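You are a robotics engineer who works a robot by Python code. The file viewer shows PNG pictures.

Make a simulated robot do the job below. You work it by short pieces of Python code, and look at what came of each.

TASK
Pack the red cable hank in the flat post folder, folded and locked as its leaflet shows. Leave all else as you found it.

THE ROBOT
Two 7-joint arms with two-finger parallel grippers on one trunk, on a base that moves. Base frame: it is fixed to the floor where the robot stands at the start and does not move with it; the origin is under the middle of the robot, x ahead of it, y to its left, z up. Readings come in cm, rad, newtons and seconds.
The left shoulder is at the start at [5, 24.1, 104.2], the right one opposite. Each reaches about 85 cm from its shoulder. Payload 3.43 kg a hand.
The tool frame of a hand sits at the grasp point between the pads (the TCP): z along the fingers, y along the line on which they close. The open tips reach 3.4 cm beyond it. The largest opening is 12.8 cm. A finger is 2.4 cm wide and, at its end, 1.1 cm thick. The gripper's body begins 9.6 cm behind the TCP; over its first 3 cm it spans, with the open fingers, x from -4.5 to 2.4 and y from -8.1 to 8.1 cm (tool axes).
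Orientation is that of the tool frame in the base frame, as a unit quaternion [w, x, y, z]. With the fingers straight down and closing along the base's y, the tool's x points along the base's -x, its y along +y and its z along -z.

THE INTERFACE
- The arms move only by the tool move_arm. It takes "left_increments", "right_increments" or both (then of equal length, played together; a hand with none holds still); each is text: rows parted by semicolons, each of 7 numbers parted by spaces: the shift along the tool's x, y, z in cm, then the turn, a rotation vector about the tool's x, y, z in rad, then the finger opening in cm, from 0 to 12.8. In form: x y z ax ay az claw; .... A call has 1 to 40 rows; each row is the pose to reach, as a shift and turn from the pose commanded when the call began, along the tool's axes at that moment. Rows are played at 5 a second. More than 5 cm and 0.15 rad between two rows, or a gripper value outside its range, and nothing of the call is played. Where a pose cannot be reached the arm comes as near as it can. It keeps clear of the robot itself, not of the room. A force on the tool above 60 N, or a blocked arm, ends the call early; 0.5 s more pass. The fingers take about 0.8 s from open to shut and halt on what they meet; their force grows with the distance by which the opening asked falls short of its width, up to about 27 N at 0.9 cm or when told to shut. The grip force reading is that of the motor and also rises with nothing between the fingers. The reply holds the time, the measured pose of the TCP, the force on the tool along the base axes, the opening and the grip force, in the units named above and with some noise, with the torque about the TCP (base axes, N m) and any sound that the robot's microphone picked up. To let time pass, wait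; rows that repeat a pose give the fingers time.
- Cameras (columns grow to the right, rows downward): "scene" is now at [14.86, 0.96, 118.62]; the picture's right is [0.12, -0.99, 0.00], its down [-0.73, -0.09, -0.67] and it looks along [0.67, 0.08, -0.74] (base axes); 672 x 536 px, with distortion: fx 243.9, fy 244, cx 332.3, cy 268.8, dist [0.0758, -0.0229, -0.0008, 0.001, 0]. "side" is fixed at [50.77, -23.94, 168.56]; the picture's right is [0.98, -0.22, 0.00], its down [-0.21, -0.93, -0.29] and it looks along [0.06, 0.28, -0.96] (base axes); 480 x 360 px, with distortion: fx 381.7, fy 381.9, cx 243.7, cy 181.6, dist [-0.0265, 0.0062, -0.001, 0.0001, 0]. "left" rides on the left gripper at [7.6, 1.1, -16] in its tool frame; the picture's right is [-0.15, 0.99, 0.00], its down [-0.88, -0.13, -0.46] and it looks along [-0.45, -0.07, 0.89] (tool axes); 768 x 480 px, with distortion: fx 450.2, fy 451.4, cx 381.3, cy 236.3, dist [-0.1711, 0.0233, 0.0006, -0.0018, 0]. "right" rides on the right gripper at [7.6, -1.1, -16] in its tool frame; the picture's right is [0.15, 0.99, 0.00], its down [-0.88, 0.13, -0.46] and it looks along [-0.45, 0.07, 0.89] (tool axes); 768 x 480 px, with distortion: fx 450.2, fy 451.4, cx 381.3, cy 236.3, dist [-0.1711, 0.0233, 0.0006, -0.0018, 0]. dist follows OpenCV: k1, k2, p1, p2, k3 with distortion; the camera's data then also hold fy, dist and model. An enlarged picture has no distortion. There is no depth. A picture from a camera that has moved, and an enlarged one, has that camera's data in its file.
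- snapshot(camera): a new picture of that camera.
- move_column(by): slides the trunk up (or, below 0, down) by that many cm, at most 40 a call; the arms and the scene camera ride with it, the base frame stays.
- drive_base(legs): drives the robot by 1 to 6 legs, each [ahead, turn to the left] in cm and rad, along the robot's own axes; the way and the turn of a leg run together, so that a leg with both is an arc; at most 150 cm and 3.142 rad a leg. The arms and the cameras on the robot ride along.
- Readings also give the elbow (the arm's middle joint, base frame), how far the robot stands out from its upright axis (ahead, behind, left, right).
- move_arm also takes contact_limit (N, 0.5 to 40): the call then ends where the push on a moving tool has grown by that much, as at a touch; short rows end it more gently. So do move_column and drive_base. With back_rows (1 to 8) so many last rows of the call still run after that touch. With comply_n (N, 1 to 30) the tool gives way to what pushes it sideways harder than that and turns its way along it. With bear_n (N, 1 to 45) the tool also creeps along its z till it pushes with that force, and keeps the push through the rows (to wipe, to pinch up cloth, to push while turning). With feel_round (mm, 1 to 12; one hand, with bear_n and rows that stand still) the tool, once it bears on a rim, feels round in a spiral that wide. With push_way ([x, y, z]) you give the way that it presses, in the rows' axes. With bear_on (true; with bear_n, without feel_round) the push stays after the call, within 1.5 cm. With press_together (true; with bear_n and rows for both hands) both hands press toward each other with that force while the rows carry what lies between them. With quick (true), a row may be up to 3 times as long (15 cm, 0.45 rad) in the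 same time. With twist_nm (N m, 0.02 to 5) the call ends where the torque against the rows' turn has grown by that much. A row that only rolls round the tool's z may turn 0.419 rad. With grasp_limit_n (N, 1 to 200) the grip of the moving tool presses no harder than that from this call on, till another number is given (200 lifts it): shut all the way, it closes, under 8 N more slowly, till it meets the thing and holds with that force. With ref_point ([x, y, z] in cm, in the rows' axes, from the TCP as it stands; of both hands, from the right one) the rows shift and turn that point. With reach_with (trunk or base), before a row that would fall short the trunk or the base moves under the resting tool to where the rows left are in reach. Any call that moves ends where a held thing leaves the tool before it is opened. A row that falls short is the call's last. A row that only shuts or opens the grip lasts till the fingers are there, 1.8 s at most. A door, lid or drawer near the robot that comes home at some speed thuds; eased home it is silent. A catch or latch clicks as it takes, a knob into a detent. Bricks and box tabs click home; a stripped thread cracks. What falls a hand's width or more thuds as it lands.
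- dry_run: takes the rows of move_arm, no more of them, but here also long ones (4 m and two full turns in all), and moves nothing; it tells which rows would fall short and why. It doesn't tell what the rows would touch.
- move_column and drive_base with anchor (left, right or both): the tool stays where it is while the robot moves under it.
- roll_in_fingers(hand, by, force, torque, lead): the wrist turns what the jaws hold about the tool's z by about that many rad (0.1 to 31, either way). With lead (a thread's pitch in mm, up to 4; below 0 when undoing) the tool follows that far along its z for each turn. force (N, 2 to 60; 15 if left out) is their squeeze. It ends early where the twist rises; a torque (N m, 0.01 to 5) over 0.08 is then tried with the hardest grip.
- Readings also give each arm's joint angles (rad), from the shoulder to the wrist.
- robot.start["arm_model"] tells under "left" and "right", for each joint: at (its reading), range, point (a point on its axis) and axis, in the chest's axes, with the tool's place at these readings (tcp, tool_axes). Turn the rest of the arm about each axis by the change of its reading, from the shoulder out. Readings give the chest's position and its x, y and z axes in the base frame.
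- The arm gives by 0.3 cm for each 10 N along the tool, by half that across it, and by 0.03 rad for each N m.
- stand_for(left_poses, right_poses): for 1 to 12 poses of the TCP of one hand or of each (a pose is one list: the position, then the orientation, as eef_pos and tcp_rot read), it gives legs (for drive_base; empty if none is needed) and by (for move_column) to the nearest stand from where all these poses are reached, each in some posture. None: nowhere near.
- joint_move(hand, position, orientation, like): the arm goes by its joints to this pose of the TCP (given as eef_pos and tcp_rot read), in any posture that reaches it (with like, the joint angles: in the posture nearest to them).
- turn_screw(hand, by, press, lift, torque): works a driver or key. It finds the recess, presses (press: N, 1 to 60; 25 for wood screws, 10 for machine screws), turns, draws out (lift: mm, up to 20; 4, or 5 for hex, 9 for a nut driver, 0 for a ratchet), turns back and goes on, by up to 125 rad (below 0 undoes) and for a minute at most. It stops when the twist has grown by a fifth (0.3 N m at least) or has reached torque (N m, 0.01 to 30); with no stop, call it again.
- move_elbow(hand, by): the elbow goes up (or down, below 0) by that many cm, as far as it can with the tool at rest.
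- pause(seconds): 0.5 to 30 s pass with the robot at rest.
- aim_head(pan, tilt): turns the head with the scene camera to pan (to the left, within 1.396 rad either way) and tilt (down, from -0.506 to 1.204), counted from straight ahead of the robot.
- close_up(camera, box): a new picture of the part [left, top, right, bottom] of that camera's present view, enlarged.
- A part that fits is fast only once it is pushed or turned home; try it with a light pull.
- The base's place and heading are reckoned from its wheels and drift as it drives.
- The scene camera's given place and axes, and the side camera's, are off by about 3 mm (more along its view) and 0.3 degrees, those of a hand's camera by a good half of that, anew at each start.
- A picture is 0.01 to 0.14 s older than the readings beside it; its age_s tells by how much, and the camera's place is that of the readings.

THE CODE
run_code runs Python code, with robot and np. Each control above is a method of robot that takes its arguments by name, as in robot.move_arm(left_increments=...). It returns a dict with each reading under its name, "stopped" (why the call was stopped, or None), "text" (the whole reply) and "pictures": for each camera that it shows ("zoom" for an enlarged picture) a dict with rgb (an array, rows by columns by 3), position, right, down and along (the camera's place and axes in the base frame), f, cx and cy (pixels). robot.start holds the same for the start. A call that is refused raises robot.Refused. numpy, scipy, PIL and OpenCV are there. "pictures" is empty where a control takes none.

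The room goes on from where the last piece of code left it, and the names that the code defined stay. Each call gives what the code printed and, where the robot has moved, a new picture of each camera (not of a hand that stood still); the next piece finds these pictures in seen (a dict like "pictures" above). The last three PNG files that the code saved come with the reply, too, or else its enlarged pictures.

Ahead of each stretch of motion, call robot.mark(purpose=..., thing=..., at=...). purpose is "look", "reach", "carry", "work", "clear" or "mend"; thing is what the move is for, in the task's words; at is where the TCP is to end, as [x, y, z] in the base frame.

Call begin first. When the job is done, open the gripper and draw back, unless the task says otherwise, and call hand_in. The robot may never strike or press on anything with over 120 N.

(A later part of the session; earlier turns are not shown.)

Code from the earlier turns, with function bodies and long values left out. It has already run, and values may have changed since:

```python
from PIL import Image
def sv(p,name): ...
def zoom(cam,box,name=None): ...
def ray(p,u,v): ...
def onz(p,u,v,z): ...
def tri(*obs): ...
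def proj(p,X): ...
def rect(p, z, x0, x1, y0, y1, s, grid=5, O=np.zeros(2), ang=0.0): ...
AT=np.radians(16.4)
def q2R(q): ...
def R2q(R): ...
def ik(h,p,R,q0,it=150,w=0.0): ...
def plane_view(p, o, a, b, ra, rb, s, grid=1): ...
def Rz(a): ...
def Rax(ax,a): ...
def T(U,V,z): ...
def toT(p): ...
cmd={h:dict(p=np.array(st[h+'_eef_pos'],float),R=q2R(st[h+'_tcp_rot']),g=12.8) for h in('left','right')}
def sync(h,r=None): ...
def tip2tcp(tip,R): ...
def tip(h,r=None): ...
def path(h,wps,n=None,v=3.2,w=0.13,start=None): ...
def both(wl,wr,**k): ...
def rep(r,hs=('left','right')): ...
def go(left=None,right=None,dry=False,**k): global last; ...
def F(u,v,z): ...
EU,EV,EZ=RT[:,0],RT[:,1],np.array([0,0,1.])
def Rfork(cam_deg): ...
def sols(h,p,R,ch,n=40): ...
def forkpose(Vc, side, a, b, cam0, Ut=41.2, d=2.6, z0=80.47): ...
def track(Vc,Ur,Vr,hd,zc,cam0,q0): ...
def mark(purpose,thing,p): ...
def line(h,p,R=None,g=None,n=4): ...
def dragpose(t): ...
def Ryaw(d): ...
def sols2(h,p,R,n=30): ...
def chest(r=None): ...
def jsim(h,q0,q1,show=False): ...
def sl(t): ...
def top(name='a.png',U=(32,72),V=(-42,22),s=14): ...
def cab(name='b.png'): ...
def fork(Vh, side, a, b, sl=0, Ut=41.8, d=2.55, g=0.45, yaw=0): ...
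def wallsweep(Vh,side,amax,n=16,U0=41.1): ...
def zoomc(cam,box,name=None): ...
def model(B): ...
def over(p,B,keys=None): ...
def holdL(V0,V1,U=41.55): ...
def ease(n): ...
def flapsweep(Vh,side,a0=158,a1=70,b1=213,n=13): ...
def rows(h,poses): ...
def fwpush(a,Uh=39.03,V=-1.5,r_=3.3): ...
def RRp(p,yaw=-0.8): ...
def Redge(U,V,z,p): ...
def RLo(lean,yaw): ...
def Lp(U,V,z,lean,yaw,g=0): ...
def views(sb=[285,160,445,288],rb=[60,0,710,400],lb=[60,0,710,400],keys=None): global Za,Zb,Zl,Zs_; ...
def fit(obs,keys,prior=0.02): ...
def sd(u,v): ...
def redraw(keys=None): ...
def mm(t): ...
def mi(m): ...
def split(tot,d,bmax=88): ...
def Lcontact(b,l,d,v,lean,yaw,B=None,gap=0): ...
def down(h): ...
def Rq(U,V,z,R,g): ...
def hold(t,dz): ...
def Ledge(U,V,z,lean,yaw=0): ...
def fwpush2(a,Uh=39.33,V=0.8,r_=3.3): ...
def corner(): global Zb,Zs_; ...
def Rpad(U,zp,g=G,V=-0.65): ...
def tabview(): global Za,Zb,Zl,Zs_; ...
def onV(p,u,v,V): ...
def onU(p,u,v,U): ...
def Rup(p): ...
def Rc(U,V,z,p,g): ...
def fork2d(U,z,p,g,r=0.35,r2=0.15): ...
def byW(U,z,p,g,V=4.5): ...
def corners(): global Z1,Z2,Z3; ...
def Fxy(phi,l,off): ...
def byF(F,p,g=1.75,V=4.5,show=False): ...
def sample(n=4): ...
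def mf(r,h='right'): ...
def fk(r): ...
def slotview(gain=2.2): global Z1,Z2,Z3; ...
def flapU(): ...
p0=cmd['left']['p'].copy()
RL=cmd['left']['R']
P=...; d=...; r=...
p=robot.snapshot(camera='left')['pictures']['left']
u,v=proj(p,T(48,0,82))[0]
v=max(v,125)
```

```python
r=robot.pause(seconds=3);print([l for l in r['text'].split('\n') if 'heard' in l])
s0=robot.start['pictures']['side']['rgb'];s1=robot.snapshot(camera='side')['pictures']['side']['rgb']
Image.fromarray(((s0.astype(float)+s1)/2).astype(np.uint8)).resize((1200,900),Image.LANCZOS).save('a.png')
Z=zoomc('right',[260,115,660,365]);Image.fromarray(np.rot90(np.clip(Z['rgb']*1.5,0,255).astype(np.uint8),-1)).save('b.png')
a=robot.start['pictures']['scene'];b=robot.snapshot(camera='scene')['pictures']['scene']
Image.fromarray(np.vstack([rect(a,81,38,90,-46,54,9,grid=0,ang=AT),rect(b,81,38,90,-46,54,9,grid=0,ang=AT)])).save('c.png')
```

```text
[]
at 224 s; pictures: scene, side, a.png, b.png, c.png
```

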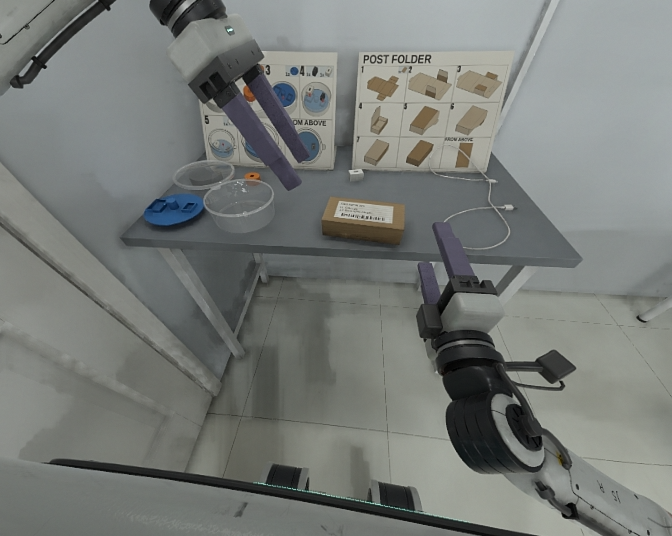

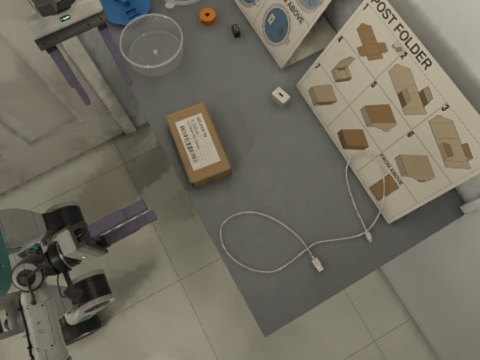

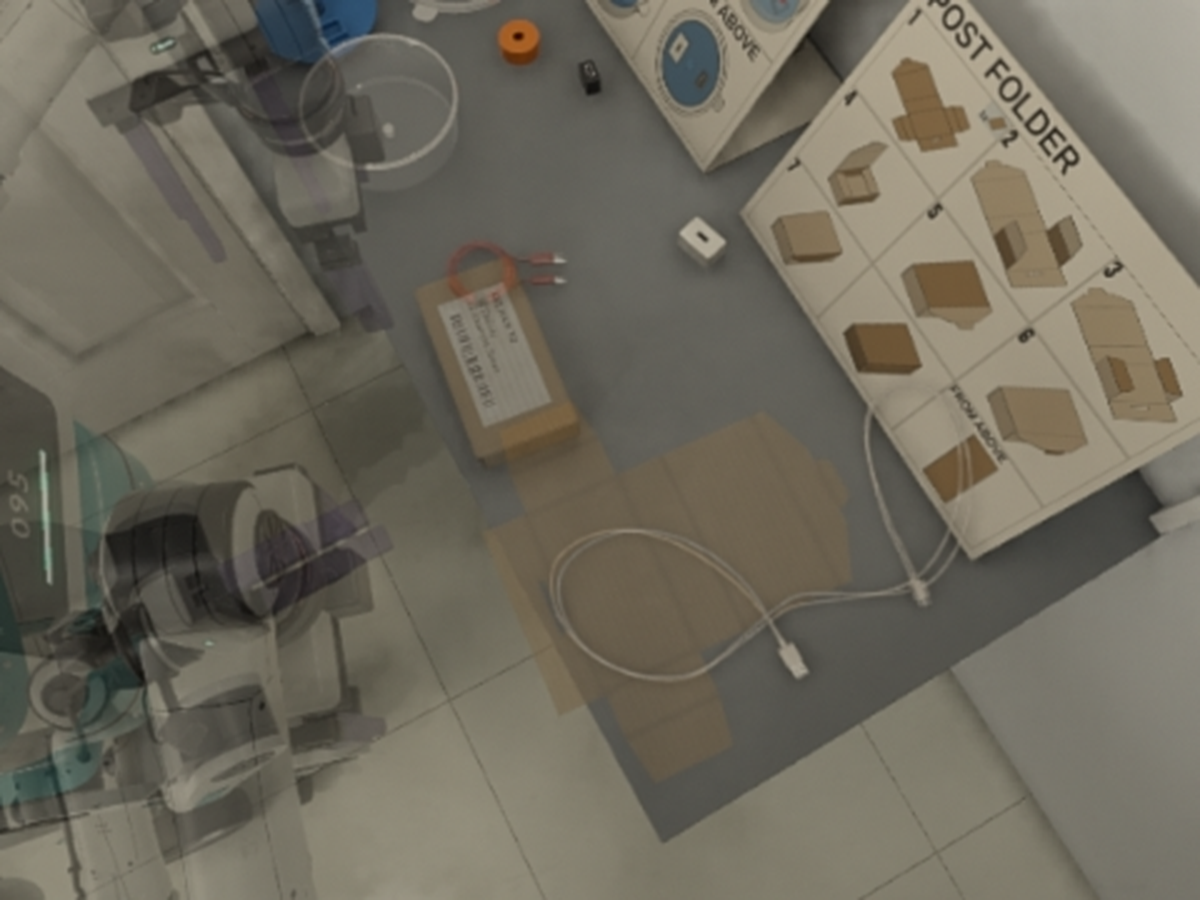

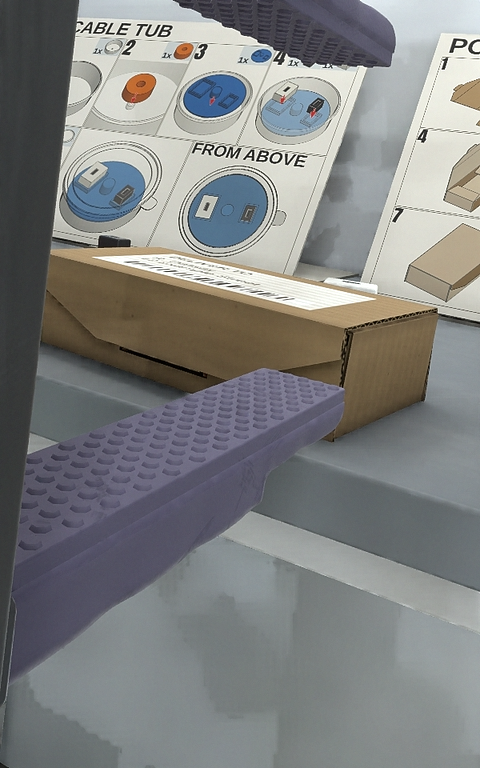

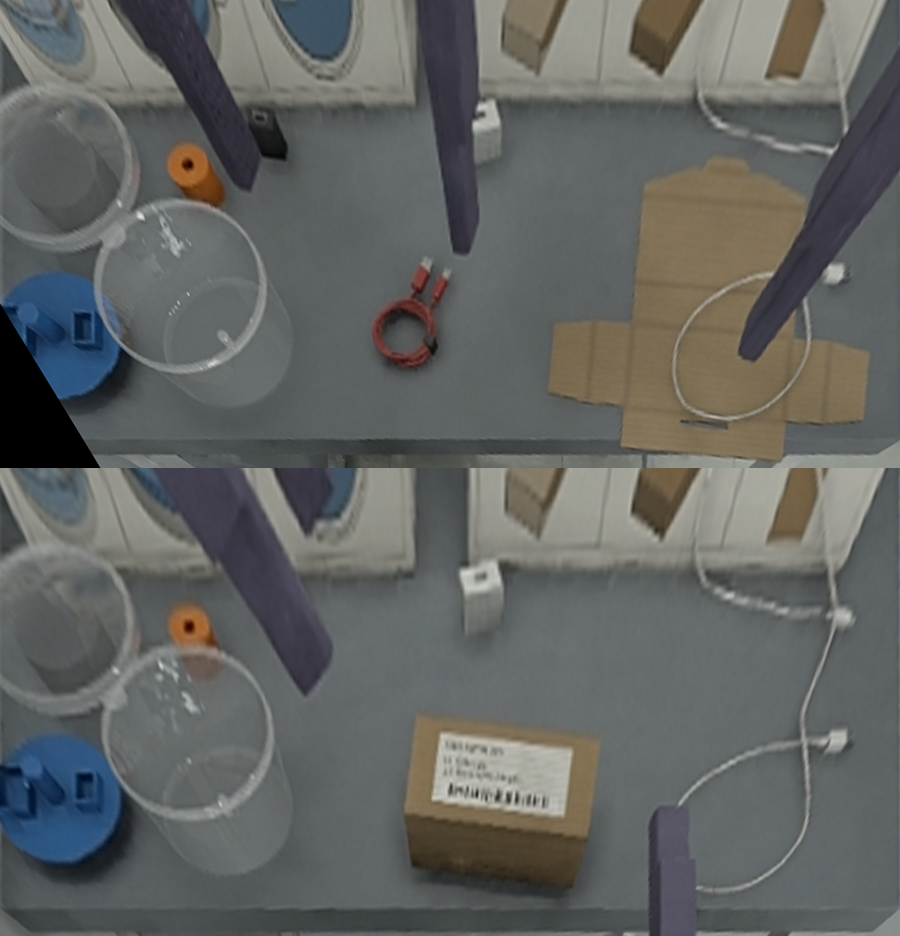

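Request:
hand_in()

```text
Handed in.
```

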